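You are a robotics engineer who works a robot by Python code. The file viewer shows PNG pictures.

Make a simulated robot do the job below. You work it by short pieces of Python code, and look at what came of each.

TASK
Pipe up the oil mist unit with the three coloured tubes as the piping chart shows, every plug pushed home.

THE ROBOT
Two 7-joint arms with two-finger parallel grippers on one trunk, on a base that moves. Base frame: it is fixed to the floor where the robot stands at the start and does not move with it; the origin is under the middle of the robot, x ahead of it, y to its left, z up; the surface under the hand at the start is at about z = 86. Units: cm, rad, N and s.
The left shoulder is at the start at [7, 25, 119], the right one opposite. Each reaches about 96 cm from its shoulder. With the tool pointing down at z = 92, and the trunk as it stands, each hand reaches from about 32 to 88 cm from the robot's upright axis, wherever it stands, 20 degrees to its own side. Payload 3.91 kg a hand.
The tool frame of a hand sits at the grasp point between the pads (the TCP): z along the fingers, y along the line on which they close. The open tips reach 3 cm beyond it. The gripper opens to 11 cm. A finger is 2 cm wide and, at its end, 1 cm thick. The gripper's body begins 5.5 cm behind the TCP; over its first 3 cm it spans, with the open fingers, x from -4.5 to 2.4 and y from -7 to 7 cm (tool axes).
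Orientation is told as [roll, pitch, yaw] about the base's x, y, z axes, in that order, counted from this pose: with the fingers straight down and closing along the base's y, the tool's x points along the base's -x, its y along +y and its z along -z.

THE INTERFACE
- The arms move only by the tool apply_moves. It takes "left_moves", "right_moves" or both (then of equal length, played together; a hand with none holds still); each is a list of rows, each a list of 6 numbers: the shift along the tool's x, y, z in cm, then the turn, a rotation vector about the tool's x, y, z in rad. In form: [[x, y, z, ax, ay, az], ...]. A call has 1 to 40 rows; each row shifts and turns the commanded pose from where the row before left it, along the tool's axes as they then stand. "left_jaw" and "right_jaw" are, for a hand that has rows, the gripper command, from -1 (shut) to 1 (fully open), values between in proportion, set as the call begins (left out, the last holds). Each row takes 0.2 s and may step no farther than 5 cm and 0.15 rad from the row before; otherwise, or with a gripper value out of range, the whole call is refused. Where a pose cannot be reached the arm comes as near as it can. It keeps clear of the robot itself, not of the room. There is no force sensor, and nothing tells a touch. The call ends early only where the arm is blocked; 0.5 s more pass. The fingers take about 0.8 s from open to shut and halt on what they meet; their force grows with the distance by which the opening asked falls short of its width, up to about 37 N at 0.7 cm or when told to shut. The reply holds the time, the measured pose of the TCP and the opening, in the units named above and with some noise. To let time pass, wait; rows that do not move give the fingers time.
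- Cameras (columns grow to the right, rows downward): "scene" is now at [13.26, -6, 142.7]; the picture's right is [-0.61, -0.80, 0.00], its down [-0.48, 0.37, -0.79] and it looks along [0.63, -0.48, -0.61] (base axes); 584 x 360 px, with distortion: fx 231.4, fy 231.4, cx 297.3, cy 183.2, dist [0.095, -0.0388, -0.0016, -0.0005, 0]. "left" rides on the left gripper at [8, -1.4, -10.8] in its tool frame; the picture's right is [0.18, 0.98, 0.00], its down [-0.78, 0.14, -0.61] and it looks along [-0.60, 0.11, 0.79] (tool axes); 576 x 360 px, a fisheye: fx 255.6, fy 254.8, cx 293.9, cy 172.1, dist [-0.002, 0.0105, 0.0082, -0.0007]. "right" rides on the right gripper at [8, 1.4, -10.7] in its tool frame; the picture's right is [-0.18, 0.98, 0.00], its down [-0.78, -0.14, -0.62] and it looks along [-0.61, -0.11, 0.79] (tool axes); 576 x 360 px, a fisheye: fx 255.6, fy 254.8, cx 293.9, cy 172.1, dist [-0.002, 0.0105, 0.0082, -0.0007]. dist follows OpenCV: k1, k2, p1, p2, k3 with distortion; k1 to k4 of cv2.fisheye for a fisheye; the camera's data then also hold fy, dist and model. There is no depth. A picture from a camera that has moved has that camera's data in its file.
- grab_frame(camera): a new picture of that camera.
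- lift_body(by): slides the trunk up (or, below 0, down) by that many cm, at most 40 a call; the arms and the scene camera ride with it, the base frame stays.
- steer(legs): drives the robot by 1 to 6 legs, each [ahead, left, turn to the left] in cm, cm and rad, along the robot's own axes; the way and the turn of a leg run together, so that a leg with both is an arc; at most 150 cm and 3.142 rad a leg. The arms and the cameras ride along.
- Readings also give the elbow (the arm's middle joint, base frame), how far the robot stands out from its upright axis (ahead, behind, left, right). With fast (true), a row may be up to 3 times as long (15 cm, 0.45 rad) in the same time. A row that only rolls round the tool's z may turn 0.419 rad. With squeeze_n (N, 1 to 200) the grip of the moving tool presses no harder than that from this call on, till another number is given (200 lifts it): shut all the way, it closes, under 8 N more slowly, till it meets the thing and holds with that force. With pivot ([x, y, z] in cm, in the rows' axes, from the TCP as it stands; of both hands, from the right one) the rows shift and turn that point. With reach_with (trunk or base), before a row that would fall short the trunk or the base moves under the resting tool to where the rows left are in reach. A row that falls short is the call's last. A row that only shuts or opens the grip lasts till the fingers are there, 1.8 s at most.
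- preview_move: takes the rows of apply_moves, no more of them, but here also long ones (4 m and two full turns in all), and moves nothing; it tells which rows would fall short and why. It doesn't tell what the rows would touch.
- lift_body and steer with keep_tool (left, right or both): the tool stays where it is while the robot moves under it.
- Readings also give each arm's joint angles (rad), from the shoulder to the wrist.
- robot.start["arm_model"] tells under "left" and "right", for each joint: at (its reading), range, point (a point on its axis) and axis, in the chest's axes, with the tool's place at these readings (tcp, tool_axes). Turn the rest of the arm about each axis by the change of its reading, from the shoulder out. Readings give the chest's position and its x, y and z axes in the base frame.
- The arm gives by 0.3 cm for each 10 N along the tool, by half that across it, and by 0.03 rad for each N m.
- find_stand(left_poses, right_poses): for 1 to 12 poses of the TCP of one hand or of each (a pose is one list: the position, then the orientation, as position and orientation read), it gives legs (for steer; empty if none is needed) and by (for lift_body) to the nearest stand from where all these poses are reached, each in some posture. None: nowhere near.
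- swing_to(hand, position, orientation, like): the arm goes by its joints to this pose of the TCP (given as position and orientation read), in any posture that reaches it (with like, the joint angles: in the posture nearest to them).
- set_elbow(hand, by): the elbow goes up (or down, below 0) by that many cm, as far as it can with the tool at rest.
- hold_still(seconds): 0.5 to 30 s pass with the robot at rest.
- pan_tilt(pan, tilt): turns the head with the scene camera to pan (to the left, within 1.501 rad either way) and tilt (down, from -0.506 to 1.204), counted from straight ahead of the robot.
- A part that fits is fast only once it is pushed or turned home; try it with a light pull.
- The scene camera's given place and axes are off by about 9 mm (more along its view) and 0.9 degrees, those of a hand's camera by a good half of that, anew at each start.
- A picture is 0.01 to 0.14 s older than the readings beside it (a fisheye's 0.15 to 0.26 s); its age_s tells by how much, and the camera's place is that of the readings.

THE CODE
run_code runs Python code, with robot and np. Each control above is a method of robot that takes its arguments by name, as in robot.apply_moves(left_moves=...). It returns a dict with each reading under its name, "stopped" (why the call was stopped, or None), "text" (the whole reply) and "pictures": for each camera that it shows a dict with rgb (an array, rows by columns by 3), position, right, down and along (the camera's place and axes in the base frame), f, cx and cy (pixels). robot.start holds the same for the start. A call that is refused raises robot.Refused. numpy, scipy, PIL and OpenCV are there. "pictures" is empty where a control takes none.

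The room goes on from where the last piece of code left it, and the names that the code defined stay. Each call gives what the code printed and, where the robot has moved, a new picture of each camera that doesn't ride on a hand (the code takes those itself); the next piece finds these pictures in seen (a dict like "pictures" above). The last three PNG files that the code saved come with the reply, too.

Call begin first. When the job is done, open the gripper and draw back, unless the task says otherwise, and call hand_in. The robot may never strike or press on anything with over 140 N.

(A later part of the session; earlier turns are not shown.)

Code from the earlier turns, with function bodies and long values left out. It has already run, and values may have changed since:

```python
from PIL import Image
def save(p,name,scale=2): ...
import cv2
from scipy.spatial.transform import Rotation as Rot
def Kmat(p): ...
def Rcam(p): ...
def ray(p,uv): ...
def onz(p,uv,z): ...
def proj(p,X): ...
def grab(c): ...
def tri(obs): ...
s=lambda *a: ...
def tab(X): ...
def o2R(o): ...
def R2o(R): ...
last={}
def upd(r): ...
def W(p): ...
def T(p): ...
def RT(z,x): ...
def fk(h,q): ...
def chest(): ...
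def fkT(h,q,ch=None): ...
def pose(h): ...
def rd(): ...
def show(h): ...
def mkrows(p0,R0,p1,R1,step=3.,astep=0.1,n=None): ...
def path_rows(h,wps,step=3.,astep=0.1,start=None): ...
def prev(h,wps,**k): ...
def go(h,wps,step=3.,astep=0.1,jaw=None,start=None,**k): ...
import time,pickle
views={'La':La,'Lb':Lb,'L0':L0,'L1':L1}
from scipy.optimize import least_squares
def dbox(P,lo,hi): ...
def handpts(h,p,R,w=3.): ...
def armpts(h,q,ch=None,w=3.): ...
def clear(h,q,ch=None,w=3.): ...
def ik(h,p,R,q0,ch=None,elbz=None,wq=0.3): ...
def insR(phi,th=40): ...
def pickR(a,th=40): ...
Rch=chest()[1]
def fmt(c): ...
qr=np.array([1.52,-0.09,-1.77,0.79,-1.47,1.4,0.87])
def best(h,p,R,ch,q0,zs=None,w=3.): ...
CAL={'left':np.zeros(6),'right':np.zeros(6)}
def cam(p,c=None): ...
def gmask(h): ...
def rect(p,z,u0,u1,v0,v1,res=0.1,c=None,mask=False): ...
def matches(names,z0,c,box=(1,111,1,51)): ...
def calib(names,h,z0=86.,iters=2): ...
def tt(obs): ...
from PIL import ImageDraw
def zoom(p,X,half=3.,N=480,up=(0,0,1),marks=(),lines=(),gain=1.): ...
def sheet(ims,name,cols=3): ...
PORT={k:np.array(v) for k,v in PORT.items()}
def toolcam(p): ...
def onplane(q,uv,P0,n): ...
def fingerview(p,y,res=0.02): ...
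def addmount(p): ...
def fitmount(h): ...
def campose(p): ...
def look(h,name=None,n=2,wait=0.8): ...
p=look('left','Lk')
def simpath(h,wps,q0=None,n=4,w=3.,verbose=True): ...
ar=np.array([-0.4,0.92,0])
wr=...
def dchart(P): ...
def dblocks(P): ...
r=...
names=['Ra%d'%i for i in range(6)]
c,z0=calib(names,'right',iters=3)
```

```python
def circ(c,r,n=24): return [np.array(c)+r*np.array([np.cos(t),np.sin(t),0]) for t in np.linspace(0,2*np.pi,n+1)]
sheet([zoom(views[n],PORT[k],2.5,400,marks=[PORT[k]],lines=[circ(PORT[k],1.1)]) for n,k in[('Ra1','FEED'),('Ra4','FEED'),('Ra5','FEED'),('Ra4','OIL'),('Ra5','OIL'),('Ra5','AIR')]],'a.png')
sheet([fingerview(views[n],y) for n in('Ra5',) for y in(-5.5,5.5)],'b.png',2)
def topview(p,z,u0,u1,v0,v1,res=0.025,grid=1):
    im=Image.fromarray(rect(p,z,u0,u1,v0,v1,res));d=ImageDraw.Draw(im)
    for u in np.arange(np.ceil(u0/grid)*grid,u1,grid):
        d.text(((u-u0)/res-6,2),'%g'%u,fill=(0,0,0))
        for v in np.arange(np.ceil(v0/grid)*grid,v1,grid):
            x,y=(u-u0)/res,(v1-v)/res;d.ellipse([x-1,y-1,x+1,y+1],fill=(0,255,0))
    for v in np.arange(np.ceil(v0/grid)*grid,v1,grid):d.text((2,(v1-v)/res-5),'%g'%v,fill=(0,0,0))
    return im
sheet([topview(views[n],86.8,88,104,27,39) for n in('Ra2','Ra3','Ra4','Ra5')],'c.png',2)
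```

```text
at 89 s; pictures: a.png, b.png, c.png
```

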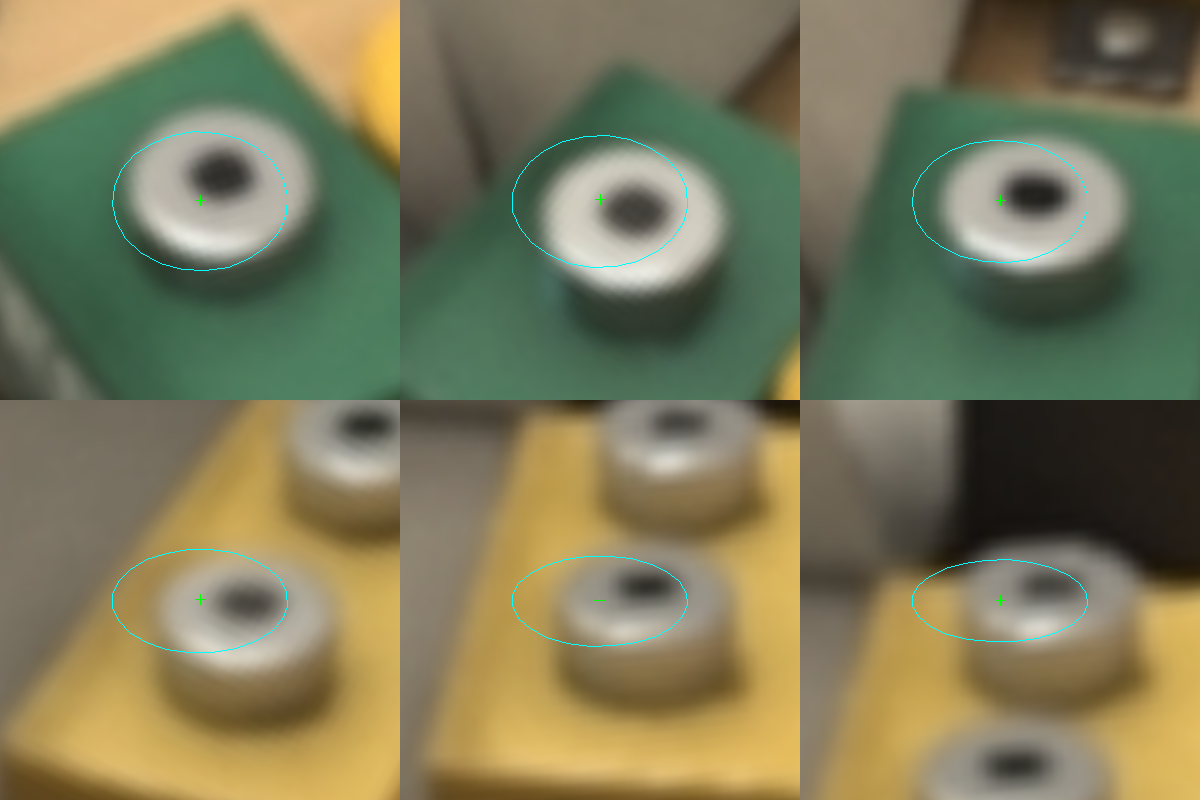

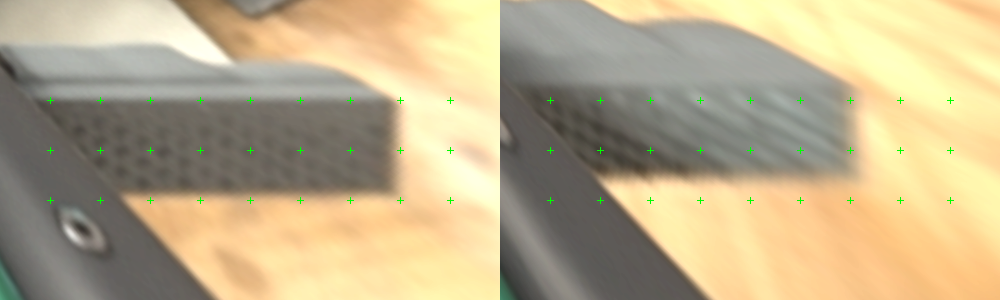

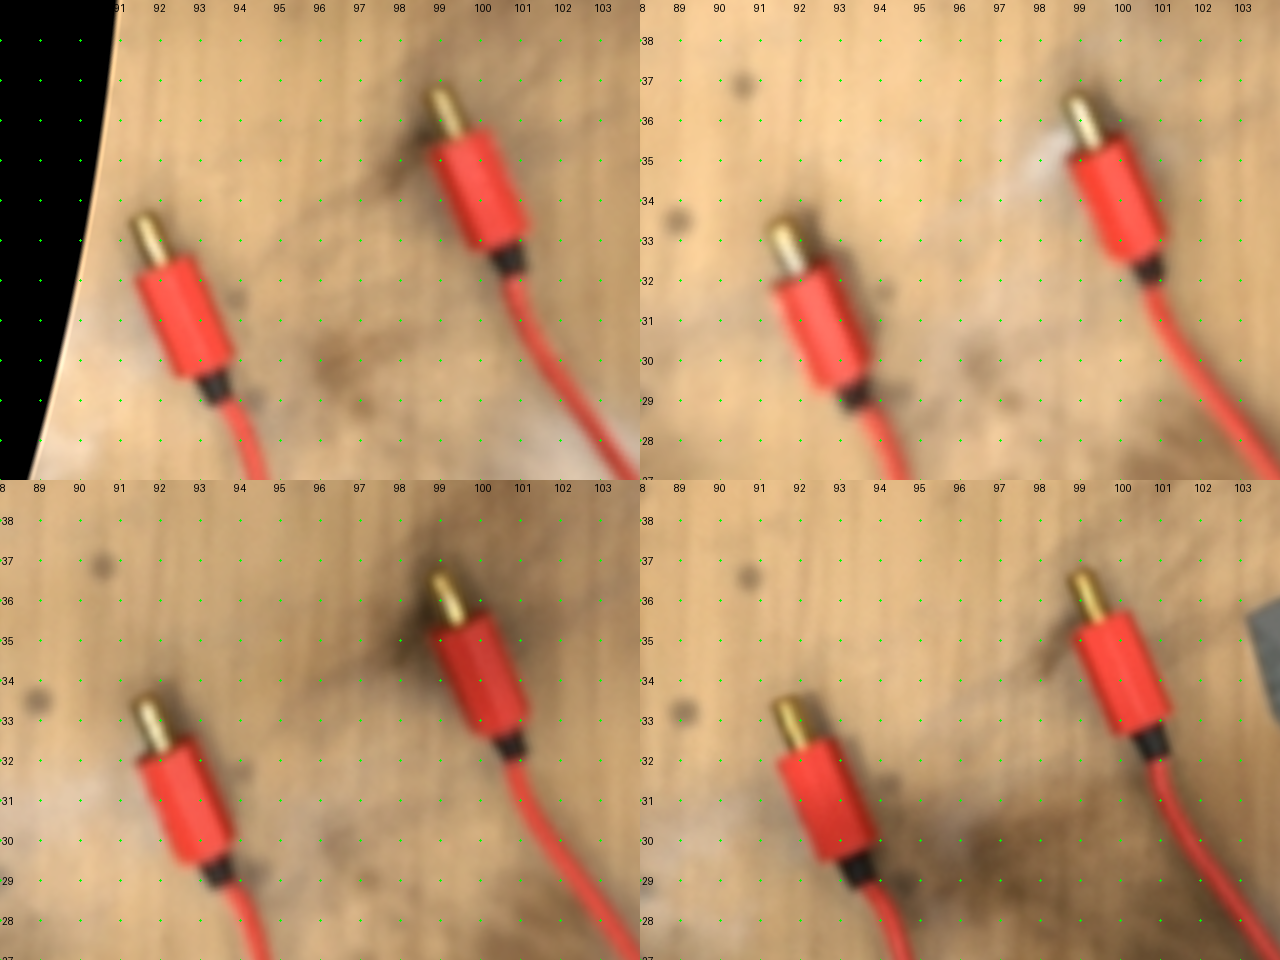

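```python
wl=[([30,33,106],RT([0,0,-1],[0,1,0])),([44,36,112],RT([0,0,-1],[0,1,0])),([62,36,114],RT([0,0,-1],[0,1,0]))]
simpath('left',wl,w=11)
for i,wp in enumerate(wl):
    r=go('left',[wp])
    if r['stopped']:break
    look('left','Lm%d'%i);print(fmt(clear('left',last['left_joint angles'],w=11)))
sheet([zoom(views[n],PORT[k],2.5,400,marks=[PORT[k]],lines=[circ(PORT[k],1.1)]) for n,k in[('Lm0','SUP'),('Lm0','IN'),('Lm1','OUT'),('Lm1','AIR'),('Lm2','OIL'),('Lm2','FEED')]],'a.png')
```

```text
sim [ 30.  33. 106.] [ 1.61  0.77 -1.85  1.67 -1.57  1.32  0.9 ] chart8.2 wall14.1 table19.9 blocks15.5 -err-0.0
 sim [ 44.  36. 112.] [ 1.66  0.46 -1.78  1.51 -1.48  1.41  1.03] chart10.3 wall11.1 table25.9 blocks21.4 -err-0.0
 sim [ 62.  36. 114.] [ 1.66  0.06 -1.73  1.22 -1.43  1.46  1.14] chart11.4 wall11.1 table27.9 blocks23.8 -err-0.0
 worst chart7.1 wall11.1 table19.9 blocks15.5 -err-0.0
left p [ 29.82  33.04 105.83] z [-0. -0. -1.] x [-0.  1. -0.] w 11.02 q [ 1.59  0.79 -1.83  1.68 -1.59  1.33  0.9 ] elb [  3.     8.63 134.  ] t 93.7
chart8.1 wall14.5 table20.1 blocks15.6
left p [ 44.01  36.02 112.04] z [ 0. -0. -1.] x [ 0.  1. -0.] w 11.02 q [ 1.68  0.48 -1.78  1.53 -1.47  1.41  1.04] elb [ 13.38  15.39 136.76] t 96.3
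chart10.2 wall11.5 table26.3 blocks21.8
left p [ 62.04  36.05 113.89] z [-0.  0. -1.] x [-0.  1.  0.] w 11.02 q [ 1.67  0.08 -1.72  1.25 -1.44  1.46  1.16] elb [ 28.74  18.96 137.01] t 98.9
chart11.4 wall11.5 table28.2 blocks24.1
at 100 s; pictures: scene, a.png
```

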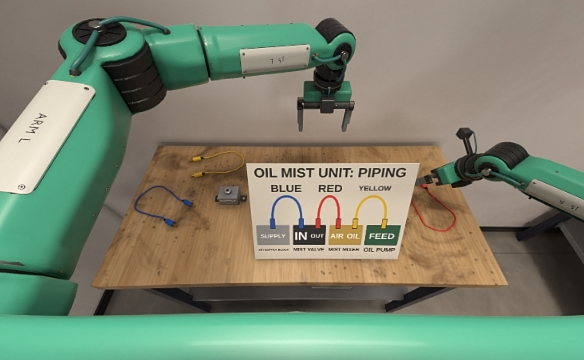

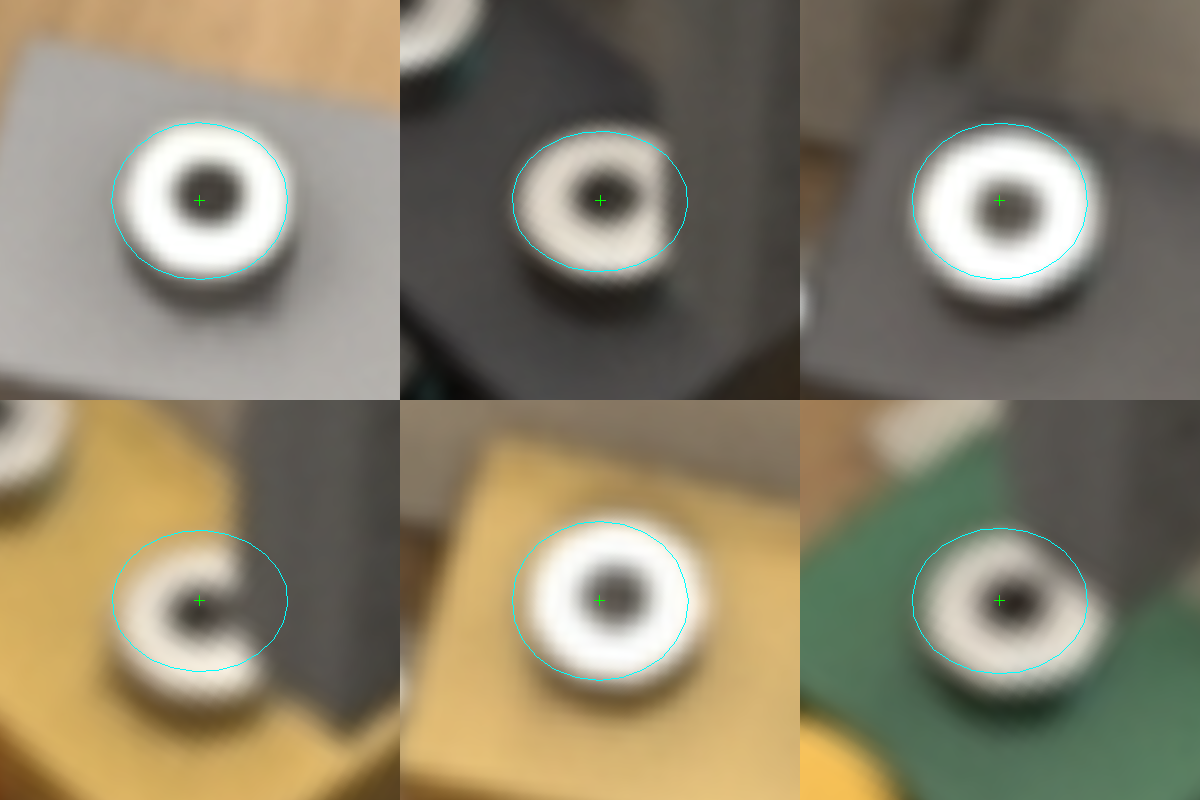

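```python
def findhole(p,P,srch=0.9):
    res=0.04;h_=srch+1.0
    im,m=rect(p,P[2],P[0]-h_,P[0]+h_+1e-6,P[1]-h_,P[1]+h_,res,mask=True)
    if m.mean()<0.97:return None
    g=im.astype(np.float32).min(2);k=int(0.8/res);yy,xx=np.mgrid[-k:k+1,-k:k+1]*res;rr=np.hypot(xx,yy)
    tp=(1/(1+np.exp(-(rr-0.43)/0.07))).astype(np.float32);mk=(rr<=0.8).astype(np.float32)
    r=cv2.matchTemplate(g,tp,cv2.TM_CCOEFF_NORMED,mask=mk);r=np.nan_to_num(r,nan=0,posinf=0,neginf=0);a,b=np.unravel_index(r.argmax(),r.shape)
    if r[a,b]<0.85 or min(a,b)==0 or a==r.shape[0]-1 or b==r.shape[1]-1:return None
    da=(r[a-1,b]-r[a+1,b])/(2*(r[a-1,b]-2*r[a,b]+r[a+1,b]));db=(r[a,b-1]-r[a,b+1])/(2*(r[a,b-1]-2*r[a,b]+r[a,b+1]))
    X=np.array([P[0]-h_+(b+db+k)*res,P[1]+h_-(a+da+k)*res,P[2]]);return X,proj(cam(p),X)[0],r[a,b]
FING={'left':[(-5.51,0.87,3.07),(-5.51,-1.0,3.07),(5.51,1.05,2.67),(5.51,-0.8,2.67)],'right':[(-5.5,1.02,2.95),(-5.5,-0.85,2.95),(5.5,1.3,2.15),(5.5,-0.55,2.15)]}
FPX={h:np.array([proj(toolcam(views[n]),[x,y,z])[0] for y,x,z in FING[h]]) for h,n in[('left','Lj'),('right','Ra5')]}
print(FPX['left']*2.5,FPX['right']*2.5)
def jointcal(names,keys=None):
    keys=keys or list(PORT);C0=np.r_[CAL['left'],CAL['right']]
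    tracks=matches(names,85.98,None)
    vi=np.array([names.index(n) for t in tracks for n,_ in t]);ti=np.array([k for k,t in enumerate(tracks) for _ in t]);uv=np.array([x for t in tracks for _,x in t])
    po=[]
    for n in names:
        for j,k in enumerate(keys):
            q=cam(views[n]);d=q['position']-PORT[k]
            if np.linalg.norm(d)>48 or d[2]/np.linalg.norm(d)<0.4:continue
            f=findhole(views[n],PORT[k])
            if f:po.append((names.index(n),j,f[1]))
    nv=len(names)
    def resid(x,full=False):
        cs={'left':x[:6],'right':x[6:12]};z0=x[12];fx,fz,fy=x[13:16];Pp=x[16:16+3*len(keys)].reshape(-1,3);dv=x[16+3*len(keys):].reshape(nv,3)
        cams=[]
        for k,n in enumerate(names):
            q=cam(views[n],cs[views[n]['hand']]);q['position']=q['position']+dv[k];cams.append(q)
        P=np.zeros((len(vi),3))
        for k in range(nv):
            if (vi==k).any():P[vi==k]=onz(cams[k],uv[vi==k],z0)
        mean=np.array([np.bincount(ti,P[:,d])/np.bincount(ti) for d in(0,1)]).T;e=P[:,:2]-mean[ti]
        ep=np.array([proj(cams[k],Pp[j])[0]-u for k,j,u in po])
        ef=[]
        for h,n in[('left','Lj'),('right','Ra5')]:
            q=cam(views[n],cs[h]);tp,tR=campose(views[n]);X=np.array([[fx,-fy,fz],[-fx,-fy,fz],[fx,fy,fz],[-fx,fy,fz]])
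            ef.append(proj(q,tp+X@tR.T)-FPX[h])
        if full:return e,ep,np.array(ef),dv
        return np.r_[e.ravel()/0.08,ep.ravel()/0.3,np.ravel(ef)/0.5,x[:3]/0.5,x[3:6]/0.01,x[6:9]/0.5,x[9:12]/0.01,(fy-5.52)/0.04,dv.ravel()/0.04]
    x0=np.r_[C0,85.98,0.93,2.9,5.51,np.ravel([PORT[k] for k in keys]),np.zeros(3*nv)]
    o=least_squares(resid,x0,loss='soft_l1',x_scale='jac',max_nfev=25);x=o.x;e,ep,ef,dv=resid(x,True)
    print('L',x[:3],x[3:6]*57.3,'R',x[6:9],x[9:12]*57.3,'z0,fing',x[12:16]);print('wood',len(e),np.median(np.linalg.norm(e,axis=1)),'ports',len(ep),np.median(np.linalg.norm(ep,axis=1)),'fing',ef.ravel());print('dv',np.abs(dv).max(0),dv.std(0))
    print(x[16:16+3*len(keys)].reshape(-1,3));return x
t0=time.time()
allnames=['Lc','Ld','Le','Lf','Lg','Lh','Li','Lj','Lm0','Lm1','Lm2']+['Ra%d'%i for i in range(6)]
x=jointcal(allnames);print(time.time()-t0)
```

```text
[[503.3  267.56]
 [503.83 331.52]
 [934.21 334.51]
 [911.43 392.51]] [[509.8  343.89]
 [534.7  399.88]
 [943.69 272.54]
 [945.34 340.08]]
L [ 0.29  0.51 -0.24] [-0.21  0.42  0.16] R [ 0.32  0.11 -0.12] [-0.67 -0.47 -0.05] z0,fing [86.04  0.95  2.95  5.58]
wood 1169 0.022230679692901885 ports 34 0.11807516768797657 fing [-0.33  0.04 -0.37  0.4  -0.55  0.15 -0.6   0.04 -0.14 -0.22 -0.24  0.17 -0.2   0.05 -0.54 -0.69]
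dv [0.15 0.19 0.09] [0.07 0.08 0.05]
[[31.94 28.15 91.66]
 [43.72 28.24 91.66]
 [48.11 28.27 91.67]
 [60.71 28.37 91.68]
 [65.1  28.39 91.68]
 [77.9  28.46 91.68]]
37.24815058708191
at 100 s; pictures: none, as the robot has not moved
```

```python
CAL['left']=x[:6].copy();CAL['right']=x[6:12].copy();ZT=86.03
for j,k in enumerate(PORT):PORT[k]=x[16+3*j:19+3*j].copy()
fitmount('left');fitmount('right')
def fuse(a,b,w=0.6):
    return a[0]*w+b[0]*(1-w),Rot.from_matrix([a[1],b[1]]).mean(weights=[w,1-w]).as_matrix()
def est(h):
    p=dict(grab(h));p['hand']=h;return fuse(campose(p),pose(h))
def gop(h,wps,**k): return go(h,wps,start=est(h),**k)
def jawv(w): return float(np.clip(w/5.5-1,-1,1))
def unit(a): a=np.array(a,float);return a/np.linalg.norm(a)
def pluglines(C,a,campos):
    C=np.array(C,float);a=unit(a);n=unit(np.cross(a,C-campos));m=np.cross(a,n)
    ring=lambda s_,r:[C+a*s_+r*(n*np.cos(t)+m*np.sin(t)) for t in np.linspace(0,2*np.pi,25)]
    L=[ring(1.4,.82),ring(-1.4,.82),ring(2.8,.25)]
    for g in(-1,1):L+=[[C+a*1.4+g*n*.82,C-a*1.4+g*n*.82],[C+a*1.4+g*n*.35,C+a*2.65+g*n*.35],[C-a*1.4+g*n*.42,C-a*2.2+g*n*.3]]
    return L
def zplug(p,C,a,half=3.5,N=480,up=None,extra=(),**k):
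    q=cam(p) if 'hand' in p else cam(p,np.zeros(6))
    return zoom(p,C,half,N,up=(-np.array(a) if up is None else up),lines=pluglines(C,a,q['position'])+list(extra),**k)
TH=35;G=np.array([-0.53,0,2.36])
def pickpose(C,a,th=TH,back=0.35):
    R=pickR(a,th);return np.array(C)-back*unit(a)-R@G,R
C=np.array([99.9,34.1,86.84]);a=unit([-0.38,0.925,0])
pp,Rp=pickpose(C,a)
wp=[(pp+[0,0,3],Rp)]
simpath('right',wp+[(pp,Rp)]);r=prev('right',wp+[(pp,Rp)])
gop('right',wp,jaw=jawv(3.6));p=look('right','Rb0');print(p['pose'][0],pp)
sheet([zplug(views[n],C,a) for n in('Ra2','Ra3','Ra4','Ra5','Rb0')],'a.png');save(p,'b.png',2)
```

```text
left [  8.02  -1.44 -10.74] [[ 17.9   98.39   0.  ]
 [-77.56  14.11 -61.52]
 [-60.53  11.01  78.83]] 13
right [  7.97   1.51 -10.72] [[-17.88  98.39  -0.01]
 [-77.5  -14.09 -61.6 ]
 [-60.61 -11.    78.77]] 6
 sim [100.65  32.27  91.63] [ 0.61  1.24 -1.2   1.61 -2.06  0.08  0.16] chart14.1 wall24.5 table5.1 blocks16.0 -err-0.0
 sim [100.65  32.27  88.63] [ 0.61  1.2  -1.24  1.55 -2.06  0.03  0.14] chart14.8 wall24.5 table2.1 blocks15.2 -err-0.0
 worst chart9.5 wall24.5 table2.1 blocks15.2 -err-0.0
3 every row is in reach
right p [100.59  32.38  91.64] z [-0.31  0.76 -0.57] x [-0.22  0.53  0.82] w 3.58 q [ 0.54  1.24 -1.12  1.63 -2.09  0.11  0.16] elb [117.15 -12.77 121.49] t 101.8
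[100.35  32.29  91.66] [100.65  32.27  88.63]
at 103 s; pictures: scene, a.png, b.png
```

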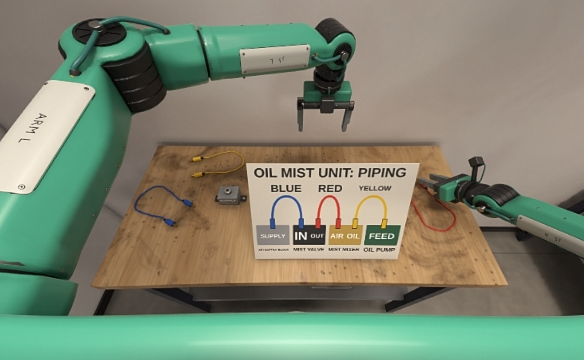

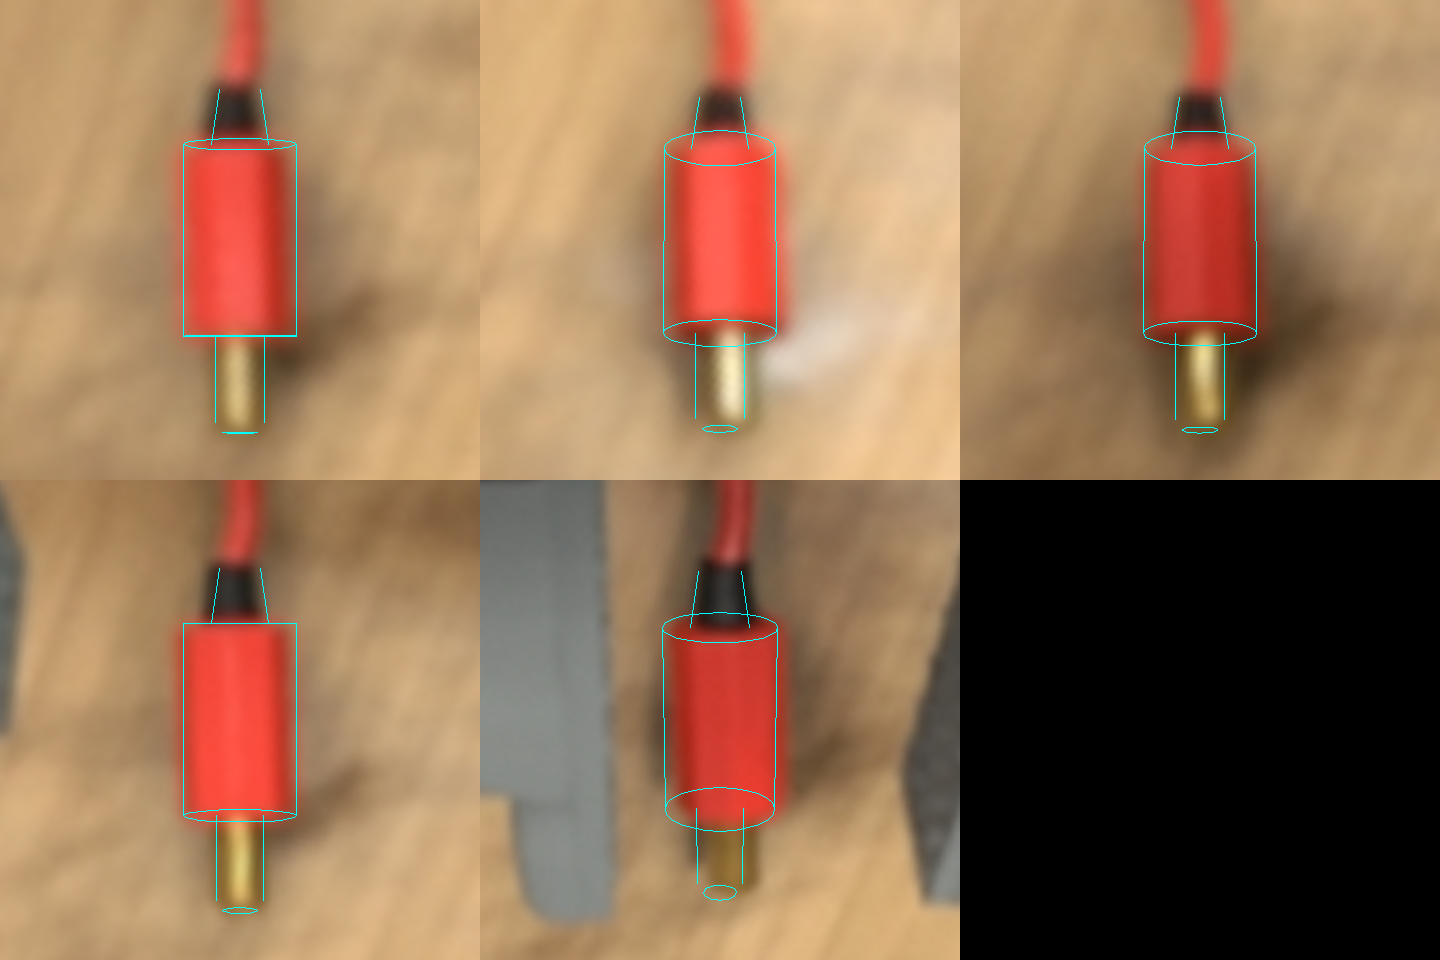

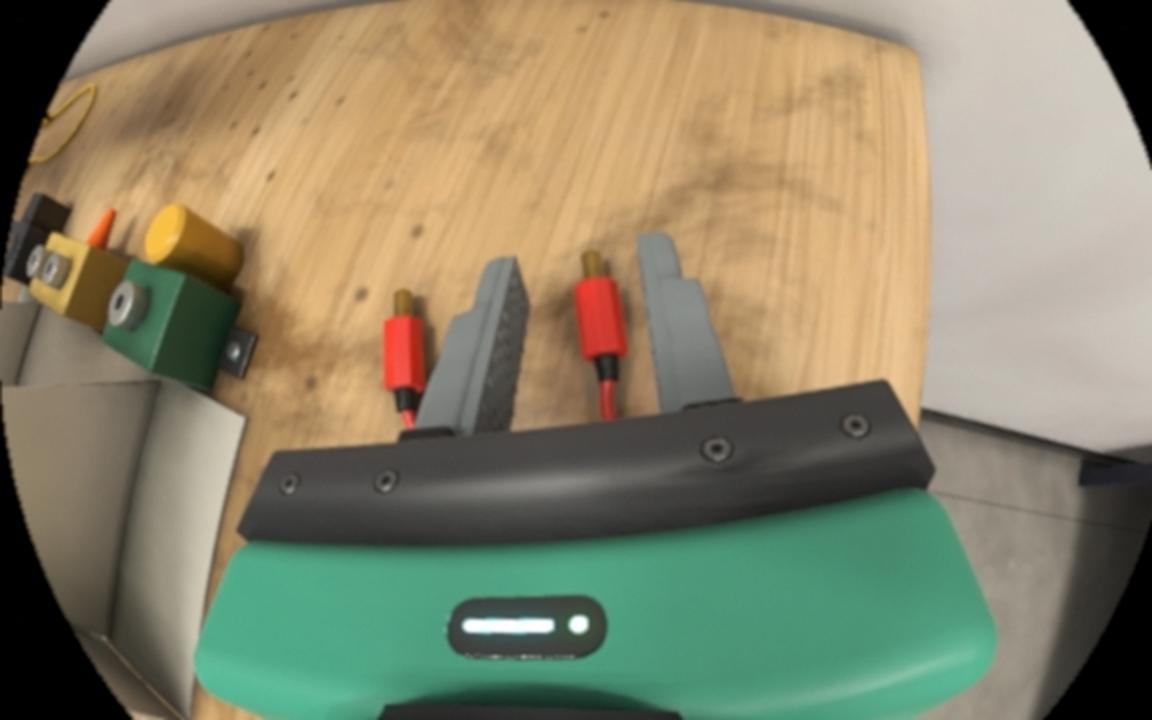

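```python
C1=C+0.17*np.array([-0.925,-0.38,0])
pp1,Rp=pickpose(C1,a)
go('right',[(pp1+[0,0,0.6],Rp)],start=p['pose'],step=1.0);p=look('right','Rb1');print(p['pose'][0],pp1)
sheet([zplug(p,C,a,3,700)],'a.png')
```

```text
right p [100.66  32.29  89.2 ] z [-0.31  0.76 -0.57] x [-0.22  0.53  0.82] w 3.58 q [ 0.56  1.21 -1.17  1.58 -2.05  0.05  0.12] elb [116.63 -12.   120.44] t 103.7
[100.69  32.28  89.3 ] [100.49  32.2   88.63]
at 104 s; pictures: scene, a.png
```

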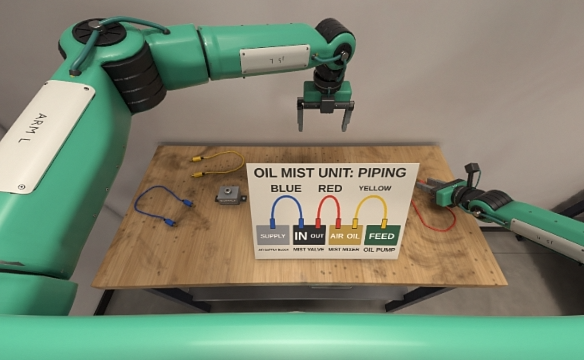

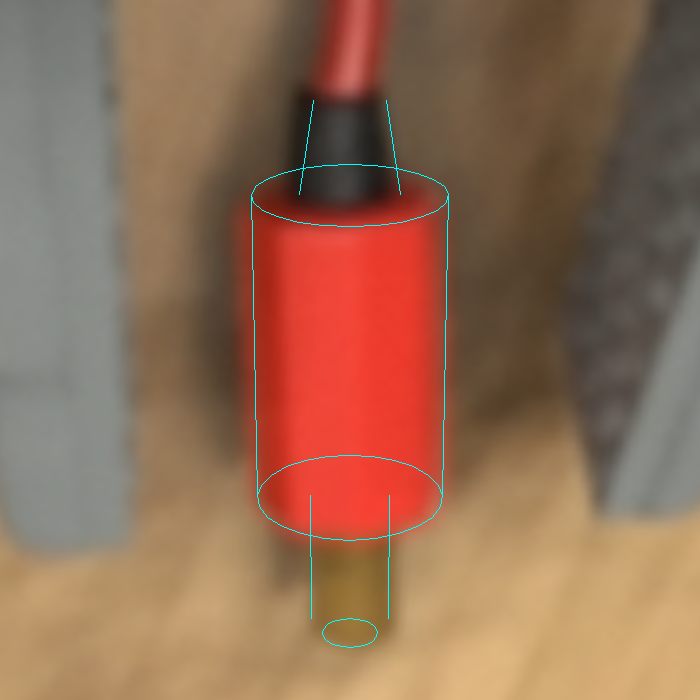

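```python
def rel(h,d,step=1.0,**k):
    p0,R0=pose(h);return go(h,[(p0+np.array(d,float),None)],step=step,**k)
def jaw(h,w,n=1,**k):
    r=upd(robot.apply_moves(**{h+'_moves':[[0]*6]*n,h+'_jaw':(-1 if w<=0 else jawv(w))},**k));print('width',last[h+'_width']);return r
rel('right',[0,0,-0.63]);pb=look('right','Rb2')
jaw('right',0);p=look('right','Rb3');show('right')
rel('right',[0,0,4],step=1.5);p2=look('right','Rb4')
def intool(p,C,a): tp,tR=p['pose'];return tR.T@(np.array(C)-tp),tR.T@np.array(a)
def fromtool(p,g): tp,tR=p['pose'];return tp+tR@g[0],tR@g[1]
at=np.array([np.sin(np.radians(TH)),0,np.cos(np.radians(TH))]);g0=(G+0.35*at,at)
print(intool(pb,C,a),g0)
sheet([zplug(q,*fromtool(q,g0),3,480) for q in(pb,p,p2)],'a.png');save(p2,'b.png',2)
```

```text
right p [100.7   32.12  88.52] z [-0.31  0.76 -0.57] x [-0.22  0.53  0.82] w 3.58 q [ 0.56  1.2  -1.19  1.56 -2.04  0.04  0.11] elb [116.72 -11.6  120.14] t 105.1
width 1.54
right p [100.73  32.09  88.48] z [-0.31  0.76 -0.57] x [-0.22  0.53  0.82] w 1.54 q [ 0.57  1.21 -1.21  1.56 -2.04  0.03  0.11] elb [116.53 -11.62 120.42] t 107.3
right p [100.59  32.29  92.51] z [-0.31  0.76 -0.57] x [-0.22  0.53  0.82] w 1.54 q [ 0.57  1.26 -1.14  1.65 -2.04  0.1   0.14] elb [117.18 -12.93 122.21] t 108.3
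(array([-0.33, -0.1 ,  2.69]), array([0.57, 0.  , 0.82])) (array([-0.33,  0.  ,  2.65]), array([0.57, 0.  , 0.82]))
at 109 s; pictures: scene, a.png, b.png
```

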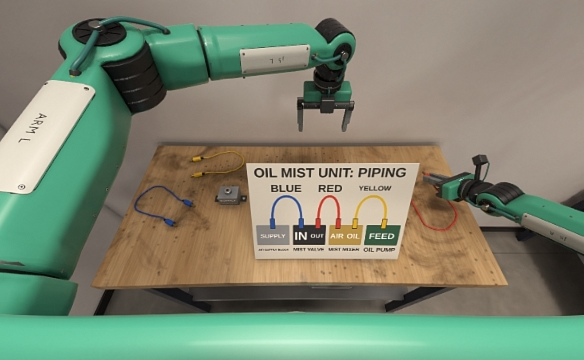

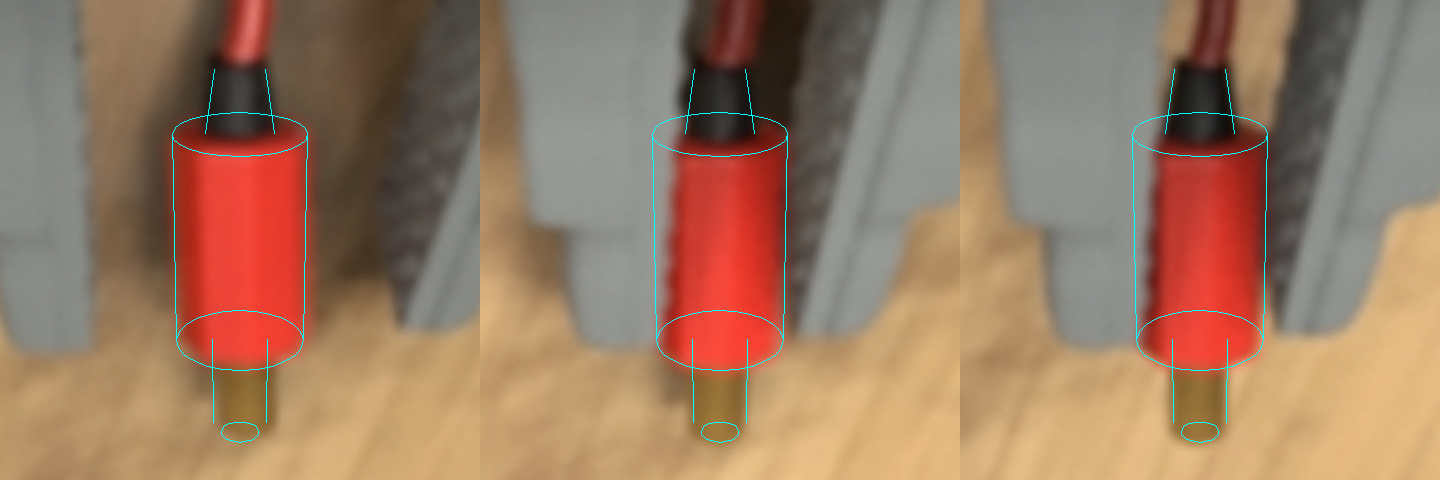

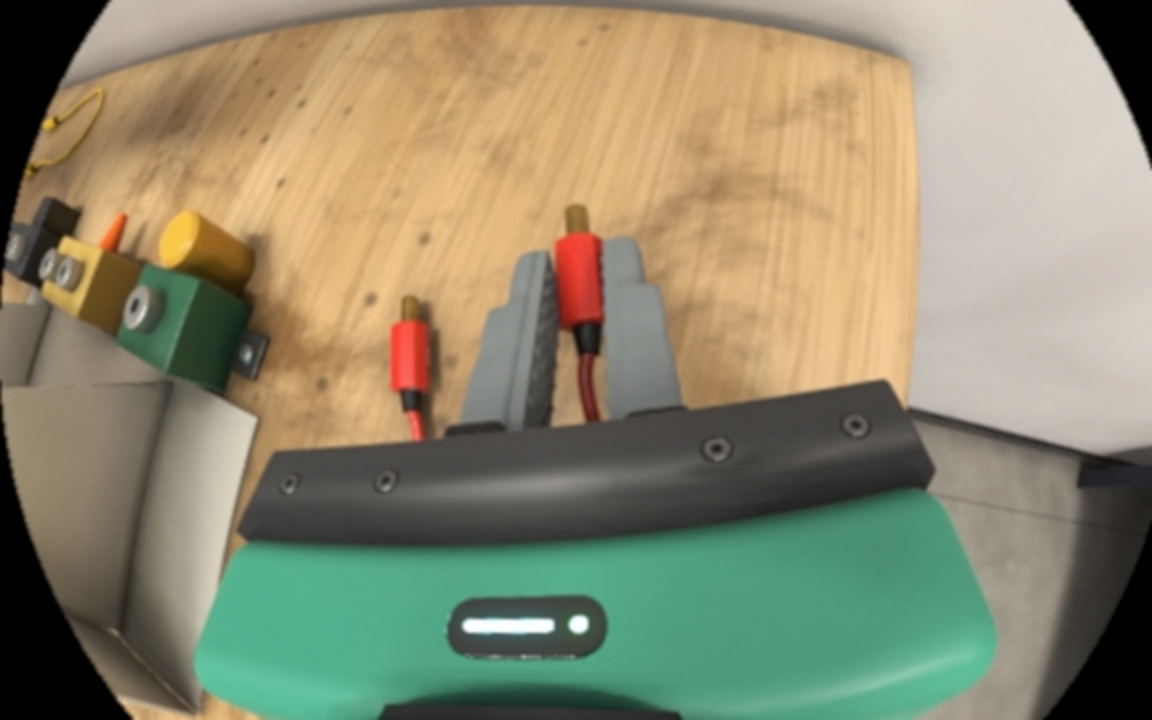

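```python
wl=[([68,35,119],RT([0.45,0,-0.89],[-0.8,0.6,-0.4]))]
simpath('left',wl,w=11);r=prev('left',wl)
if 'short' not in r['text']:
    gop('left',wl)
    rel('right',[0,-4,10],step=1.5);pa=look('left','Ln0');s1=grab('scene')
    rel('right',[0,0,12],step=1.5);pb=look('left','Ln1');s2=grab('scene')
    sheet([zoom(pa,[99,24,98],22,600),zoom(pb,[99,24,102],22,600),zoom(s1,[99,24,98],22,600),zoom(s2,[99,24,102],22,600)],'a.png',2)
```

```text
sim [ 68.  35. 119.] [ 1.62  0.15 -1.58  1.32 -1.33  1.15  2.11] chart8.0 wall16.1 table31.2 blocks26.6 -err-0.0
 worst chart8.0 wall11.8 table28.7 blocks24.3 -err-0.0
4 every row is in reach
left p [ 67.97  35.18 119.21] z [ 0.45  0.   -0.89] x [-0.74  0.56 -0.37] w 11.02 q [ 1.63  0.15 -1.58  1.34 -1.33  1.15  2.13] elb [ 25.56  18.73 135.8 ] t 111.8
right p [100.76  28.13 102.59] z [-0.31  0.76 -0.57] x [-0.22  0.53  0.82] w 1.52 q [ 0.47  1.48 -0.95  1.92 -2.13  0.2   0.34] elb [119.66 -17.64 129.39] t 113.7
right p [100.67  28.33 114.53] z [-0.31  0.76 -0.57] x [-0.22  0.53  0.82] w 1.52 q [ 0.6   1.62 -0.84  2.03 -1.76  0.37  0.13] elb [119.87 -19.82 134.38] t 116.9
at 118 s; pictures: scene, a.png
```

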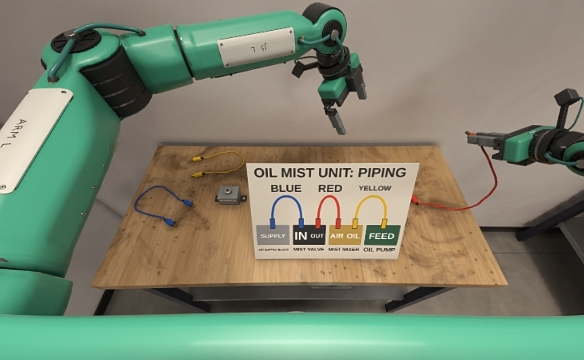

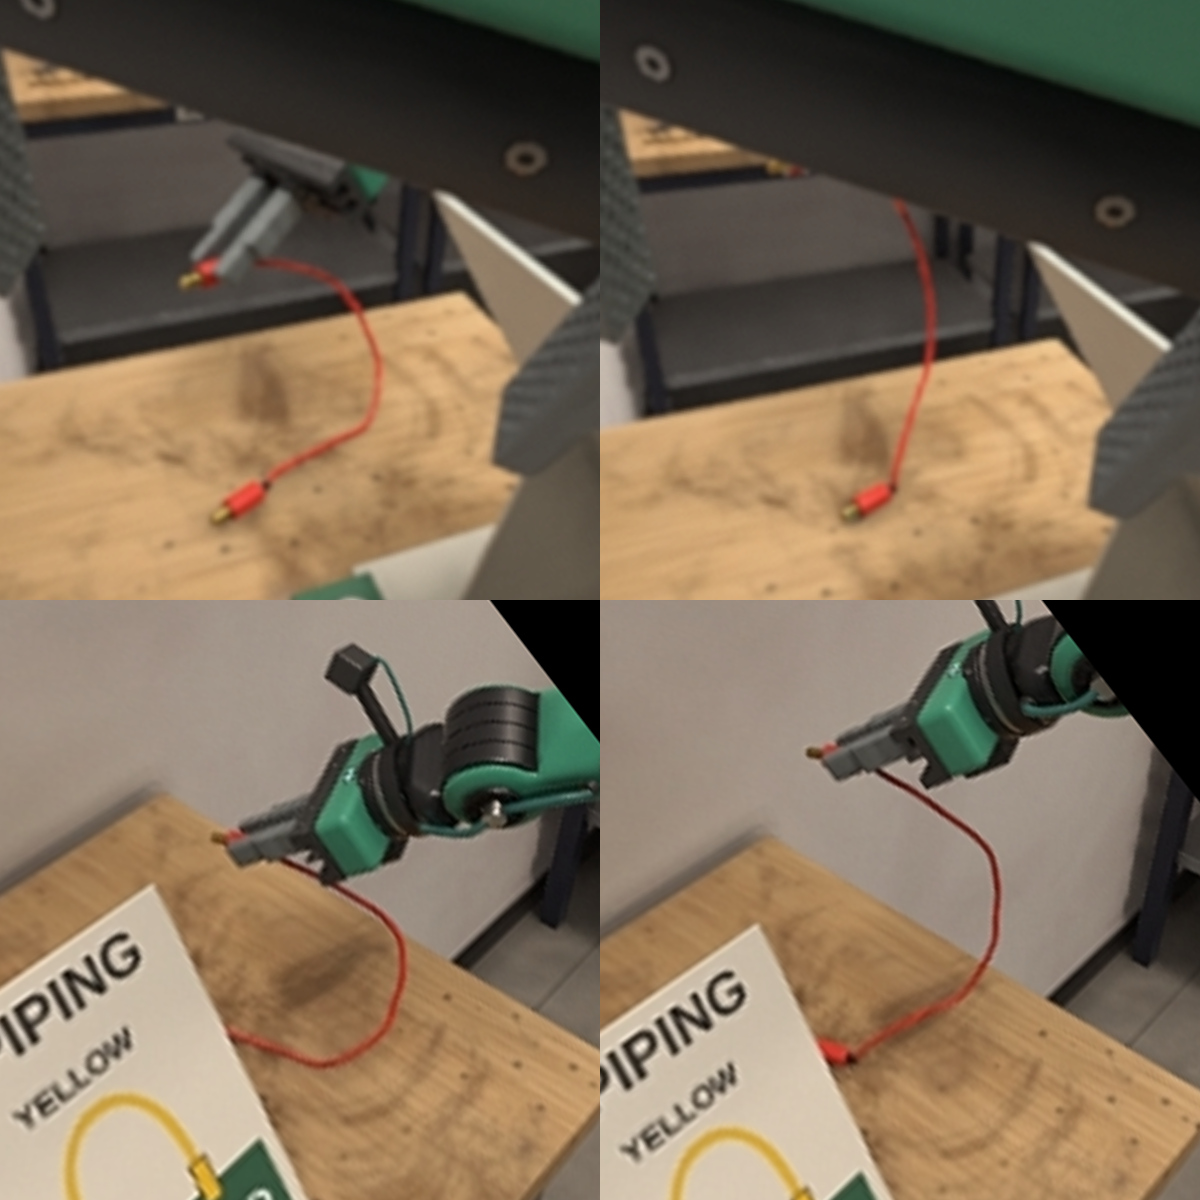

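```python
wl=[([64,35,124],RT([0.75,0,-0.66],[-0.8,0.5,-0.6]))]
simpath('left',wl,w=11);r=prev('left',wl)
if 'short' not in r['text']: gop('left',wl)
upd(robot.pan_tilt(pan=-0.5,tilt=0.75))
rel('right',[0,2,12],step=1.0);upd(robot.hold_still(seconds=2));pa=look('left','Ln2');s1=grab('scene')
wr=[([100,33,126],insR(10,35))]
simpath('right',wr);r=prev('right',wr)
sheet([zoom(pa,[99,24,108],24,600),zoom(s1,[99,24,108],24,600)],'a.png',2)
```

```text
sim [ 64.  35. 124.] [ 1.51  0.37 -1.41  1.49 -1.22  0.95  2.1 ] chart10.9 wall15.9 table35.4 blocks30.8 -err-0.0
 worst chart8.7 wall15.9 table32.6 blocks28.0 -err-0.0
2 every row is in reach
left p [ 63.88  35.07 123.81] z [ 0.75 -0.   -0.66] x [-0.59  0.45 -0.67] w 11.02 q [ 1.51  0.37 -1.41  1.51 -1.22  0.95  2.12] elb [ 17.31  16.89 131.87] t 119.6
right p [100.69  30.17 126.6 ] z [-0.31  0.76 -0.57] x [-0.22  0.53  0.82] w 1.52 q [ 0.76  1.57 -0.64  2.   -1.57  0.71  0.06] elb [120.   -19.26 133.65] t 123.8
 sim [100.  33. 126.] [ 2.04  0.73 -2.3   1.05 -0.87  2.    0.35] chart21.5 wall9.1 table39.7 blocks39.0 -err-0.0
 worst chart20.7 wall9.1 table34.7 blocks39.0 -err-0.0
6 every row is in reach
at 127 s; pictures: scene, a.png
```

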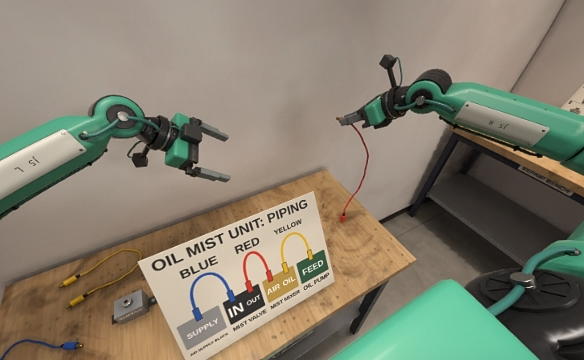

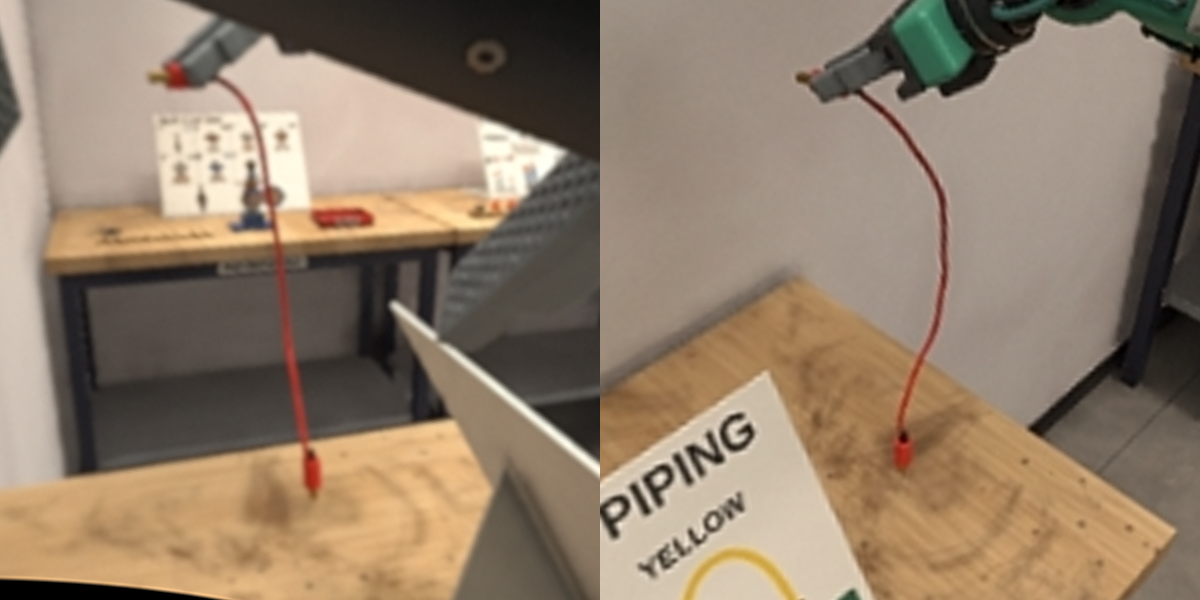

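```python
def plugpose(C,R,g): return np.array(C,float)-R@g[0]
gR=g0
for cz in(128,134,140):
  ch=(np.array([55,-27.4,cz]),Rch)
  for h,k,phis in[('left','OUT',(-20,-40)),('right','AIR',(15,30,45))]:
    for phi in phis:
        R=insR(phi,35);p=plugpose(PORT[k]+[0,0,1.4],R,g0)
        b=best(h,p,R,ch,qr,zs=cz+np.arange(-10,11,5))
        print(cz,h,k,phi,*((b[1],b[3],fmt(b[2])) if b else ['none']))
wr=[([100,32,128],RT([-0.4,0.1,-0.9],[0.3,1,0])),([98,35,128],insR(50,35)),([75,36,128],insR(55,35)),([50,36,128],insR(60,35))]
simpath('right',wr);r=prev('right',wr)
```

```text
128 left OUT -20 [ 1.45  0.35 -1.85  1.24 -1.    1.47  1.12] [ 17.72  16.89 122.98] chart6.0 wall12.6 table8.8 blocks4.2
128 left OUT -40 [ 1.45  0.47 -1.84  1.37 -0.98  1.27  1.41] [ 13.43  15.23 122.98] chart5.6 wall14.8 table8.8 blocks4.2
128 right AIR 15 [ 1.73  0.14 -2.43  1.2  -0.46  1.27  0.79] [ 83.89  18.75 132.98] chart6.6 wall12.2 table8.8 blocks4.2
128 right AIR 30 [ 1.74  0.23 -2.39  1.29 -0.45  1.14  1.  ] [ 87.68  18.18 132.99] chart5.9 wall13.5 table8.8 blocks4.2
128 right AIR 45 [ 1.74  0.33 -2.35  1.4  -0.47  0.98  1.22] [ 91.37  17.26 132.99] chart4.9 wall15.5 table8.8 blocks4.2
134 left OUT -20 [ 1.61  0.16 -2.39  1.14 -0.53  1.21  0.83] [ 24.57  18.76 133.98] chart6.0 wall12.6 table8.8 blocks4.2
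134 left OUT -40 [ 1.6   0.3  -2.33  1.28 -0.53  1.02  1.11] [ 19.51  17.75 133.99] chart5.6 wall14.8 table8.8 blocks4.2
134 right AIR 15 [ 1.61  0.12 -2.42  1.11 -0.52  1.25  0.77] [ 83.14  19.13 133.98] chart7.0 wall12.2 table8.8 blocks4.2
134 right AIR 30 [ 1.61  0.22 -2.36  1.2  -0.51  1.12  0.97] [ 87.01  18.63 133.98] chart6.4 wall13.5 table8.8 blocks4.2
134 right AIR 45 [ 1.61  0.32 -2.32  1.31 -0.53  0.96  1.19] [ 90.76  17.76 133.99] chart5.2 wall15.5 table8.8 blocks4.2
140 left OUT -20 [ 1.48  0.13 -2.39  1.02 -0.55  1.2   0.78] [ 26.02  18.6  134.97] chart6.0 wall12.6 table8.8 blocks4.2
140 left OUT -40 [ 1.32  0.36 -1.99  1.16 -0.91  1.14  1.22] [ 17.46  15.79 129.98] chart5.6 wall14.8 table8.8 blocks4.2
140 right AIR 15 [ 1.48  0.08 -2.43  0.98 -0.54  1.24  0.72] [ 81.62  18.91 134.96] chart7.3 wall12.2 table8.8 blocks4.2
140 right AIR 30 [ 1.48  0.18 -2.35  1.08 -0.55  1.11  0.93] [ 85.68  18.52 134.97] chart6.7 wall13.5 table8.8 blocks4.2
140 right AIR 45 [ 1.48  0.29 -2.3   1.2  -0.57  0.95  1.15] [ 89.59  17.74 134.98] chart5.4 wall15.5 table8.8 blocks4.2
 sim [100.  32. 128.] [ 1.17  1.07 -0.66  1.5  -1.45  1.86  0.72] chart23.3 wall16.9 table34.7 blocks42.0 -err-0.0
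 sim [ 98.  35. 128.] [ 1.75  0.89 -1.61  1.04 -0.96  2.    1.19] chart24.0 wall10.8 table41.7 blocks40.5 -err-0.0
 sim [ 75.  36. 128.] [ 1.73  0.68 -1.58  1.28 -0.86  1.67  1.65] chart19.0 wall10.6 table41.7 blocks37.1 -err-0.0
 sim [ 50.  36. 128.] [ 1.74  0.24 -1.59  1.17 -0.87  1.42  1.96] chart18.9 wall11.4 table41.7 blocks37.1 -err-0.0
 worst chart18.8 wall10.6 table34.7 blocks37.1 -err-0.0
14 right hand would fall short: row 14 (row 14: the arm would meet the other arm; short by 6.7 cm and 0.035 rad; the last pose is in reach with the trunk moved by -20.0 cm; with reach_with the robot looks for a place from which the rows are in reach)
at 131 s; pictures: scene
```

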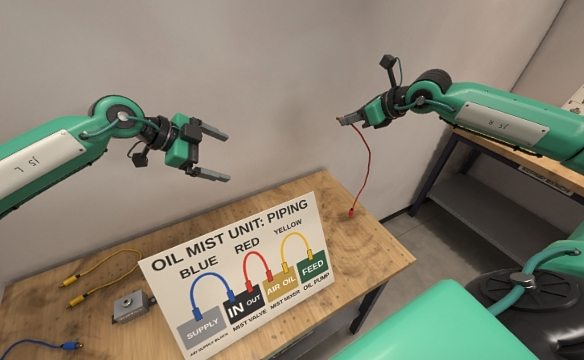

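```python
from scipy.spatial.transform import Slerp
def smoothrows(start,wps,n):
    Ps=[start[0]];Rs=[start[1]]
    for p1,R1 in wps:Ps.append(np.array(p1,float));Rs.append(Rs[-1] if R1 is None else R1)
    Ps=np.array(Ps);RR=Rot.from_matrix(Rs)
    L=np.r_[0,np.cumsum([max(1e-6,np.hypot(np.linalg.norm(Ps[i+1]-Ps[i]),20*(RR[i].inv()*RR[i+1]).magnitude())) for i in range(len(Ps)-1)])]
    t=np.linspace(0,1,n+1);sx=np.clip((t-np.sin(2*np.pi*t)/(2*np.pi))*L[-1],0,L[-1])
    P=np.array([np.interp(sx,L,Ps[:,d]) for d in range(3)]).T;R=Slerp(L,RR)(sx).as_matrix()
    return [[float(v) for v in np.r_[R[i].T@(P[i+1]-P[i]),Rot.from_matrix(R[i].T@R[i+1]).as_rotvec()]] for i in range(n)]
def sm(n=20,jaws=None,starts=None,**hw):
    a={h+'_moves':smoothrows((starts or {}).get(h) or est(h),w,n) for h,w in hw.items()}
    pv=robot.preview_move(**a)
    if 'short' in pv['text']: print('NOT MOVED',pv['text']);return None
    for h,w in (jaws or {}).items():a[h+'_jaw']=jawv(w)
    r=upd(robot.apply_moves(**a))
    if r['stopped']:print(r['text'])
    for h in hw:show(h);print('   ',fmt(clear(h,last[h+'_joint angles'],w=last[h+'_width'])))
    return r
r=sm(40,right=wr[:2])
upd(robot.hold_still(seconds=2))
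ims=[]
for i in range(3):
    pa=look('left',wait=0.5,n=1);ims.append(zoom(pa,[95,32,112],22,480))
s1=grab('scene');ims.append(zoom(s1,[95,32,114],24,480))
sheet(ims,'a.png',2)
```

```text
right p [ 98.13  34.95 127.98] z [-0.44 -0.37 -0.82] x [ 0.62  0.53 -0.57] w 1.54 q [ 1.77  0.91 -1.64  1.07 -0.94  1.98  1.19] elb [110.16   5.   138.9 ] t 141.7
    chart24.0 wall11.4 table42.1 blocks41.0
at 145 s; pictures: scene, a.png
```

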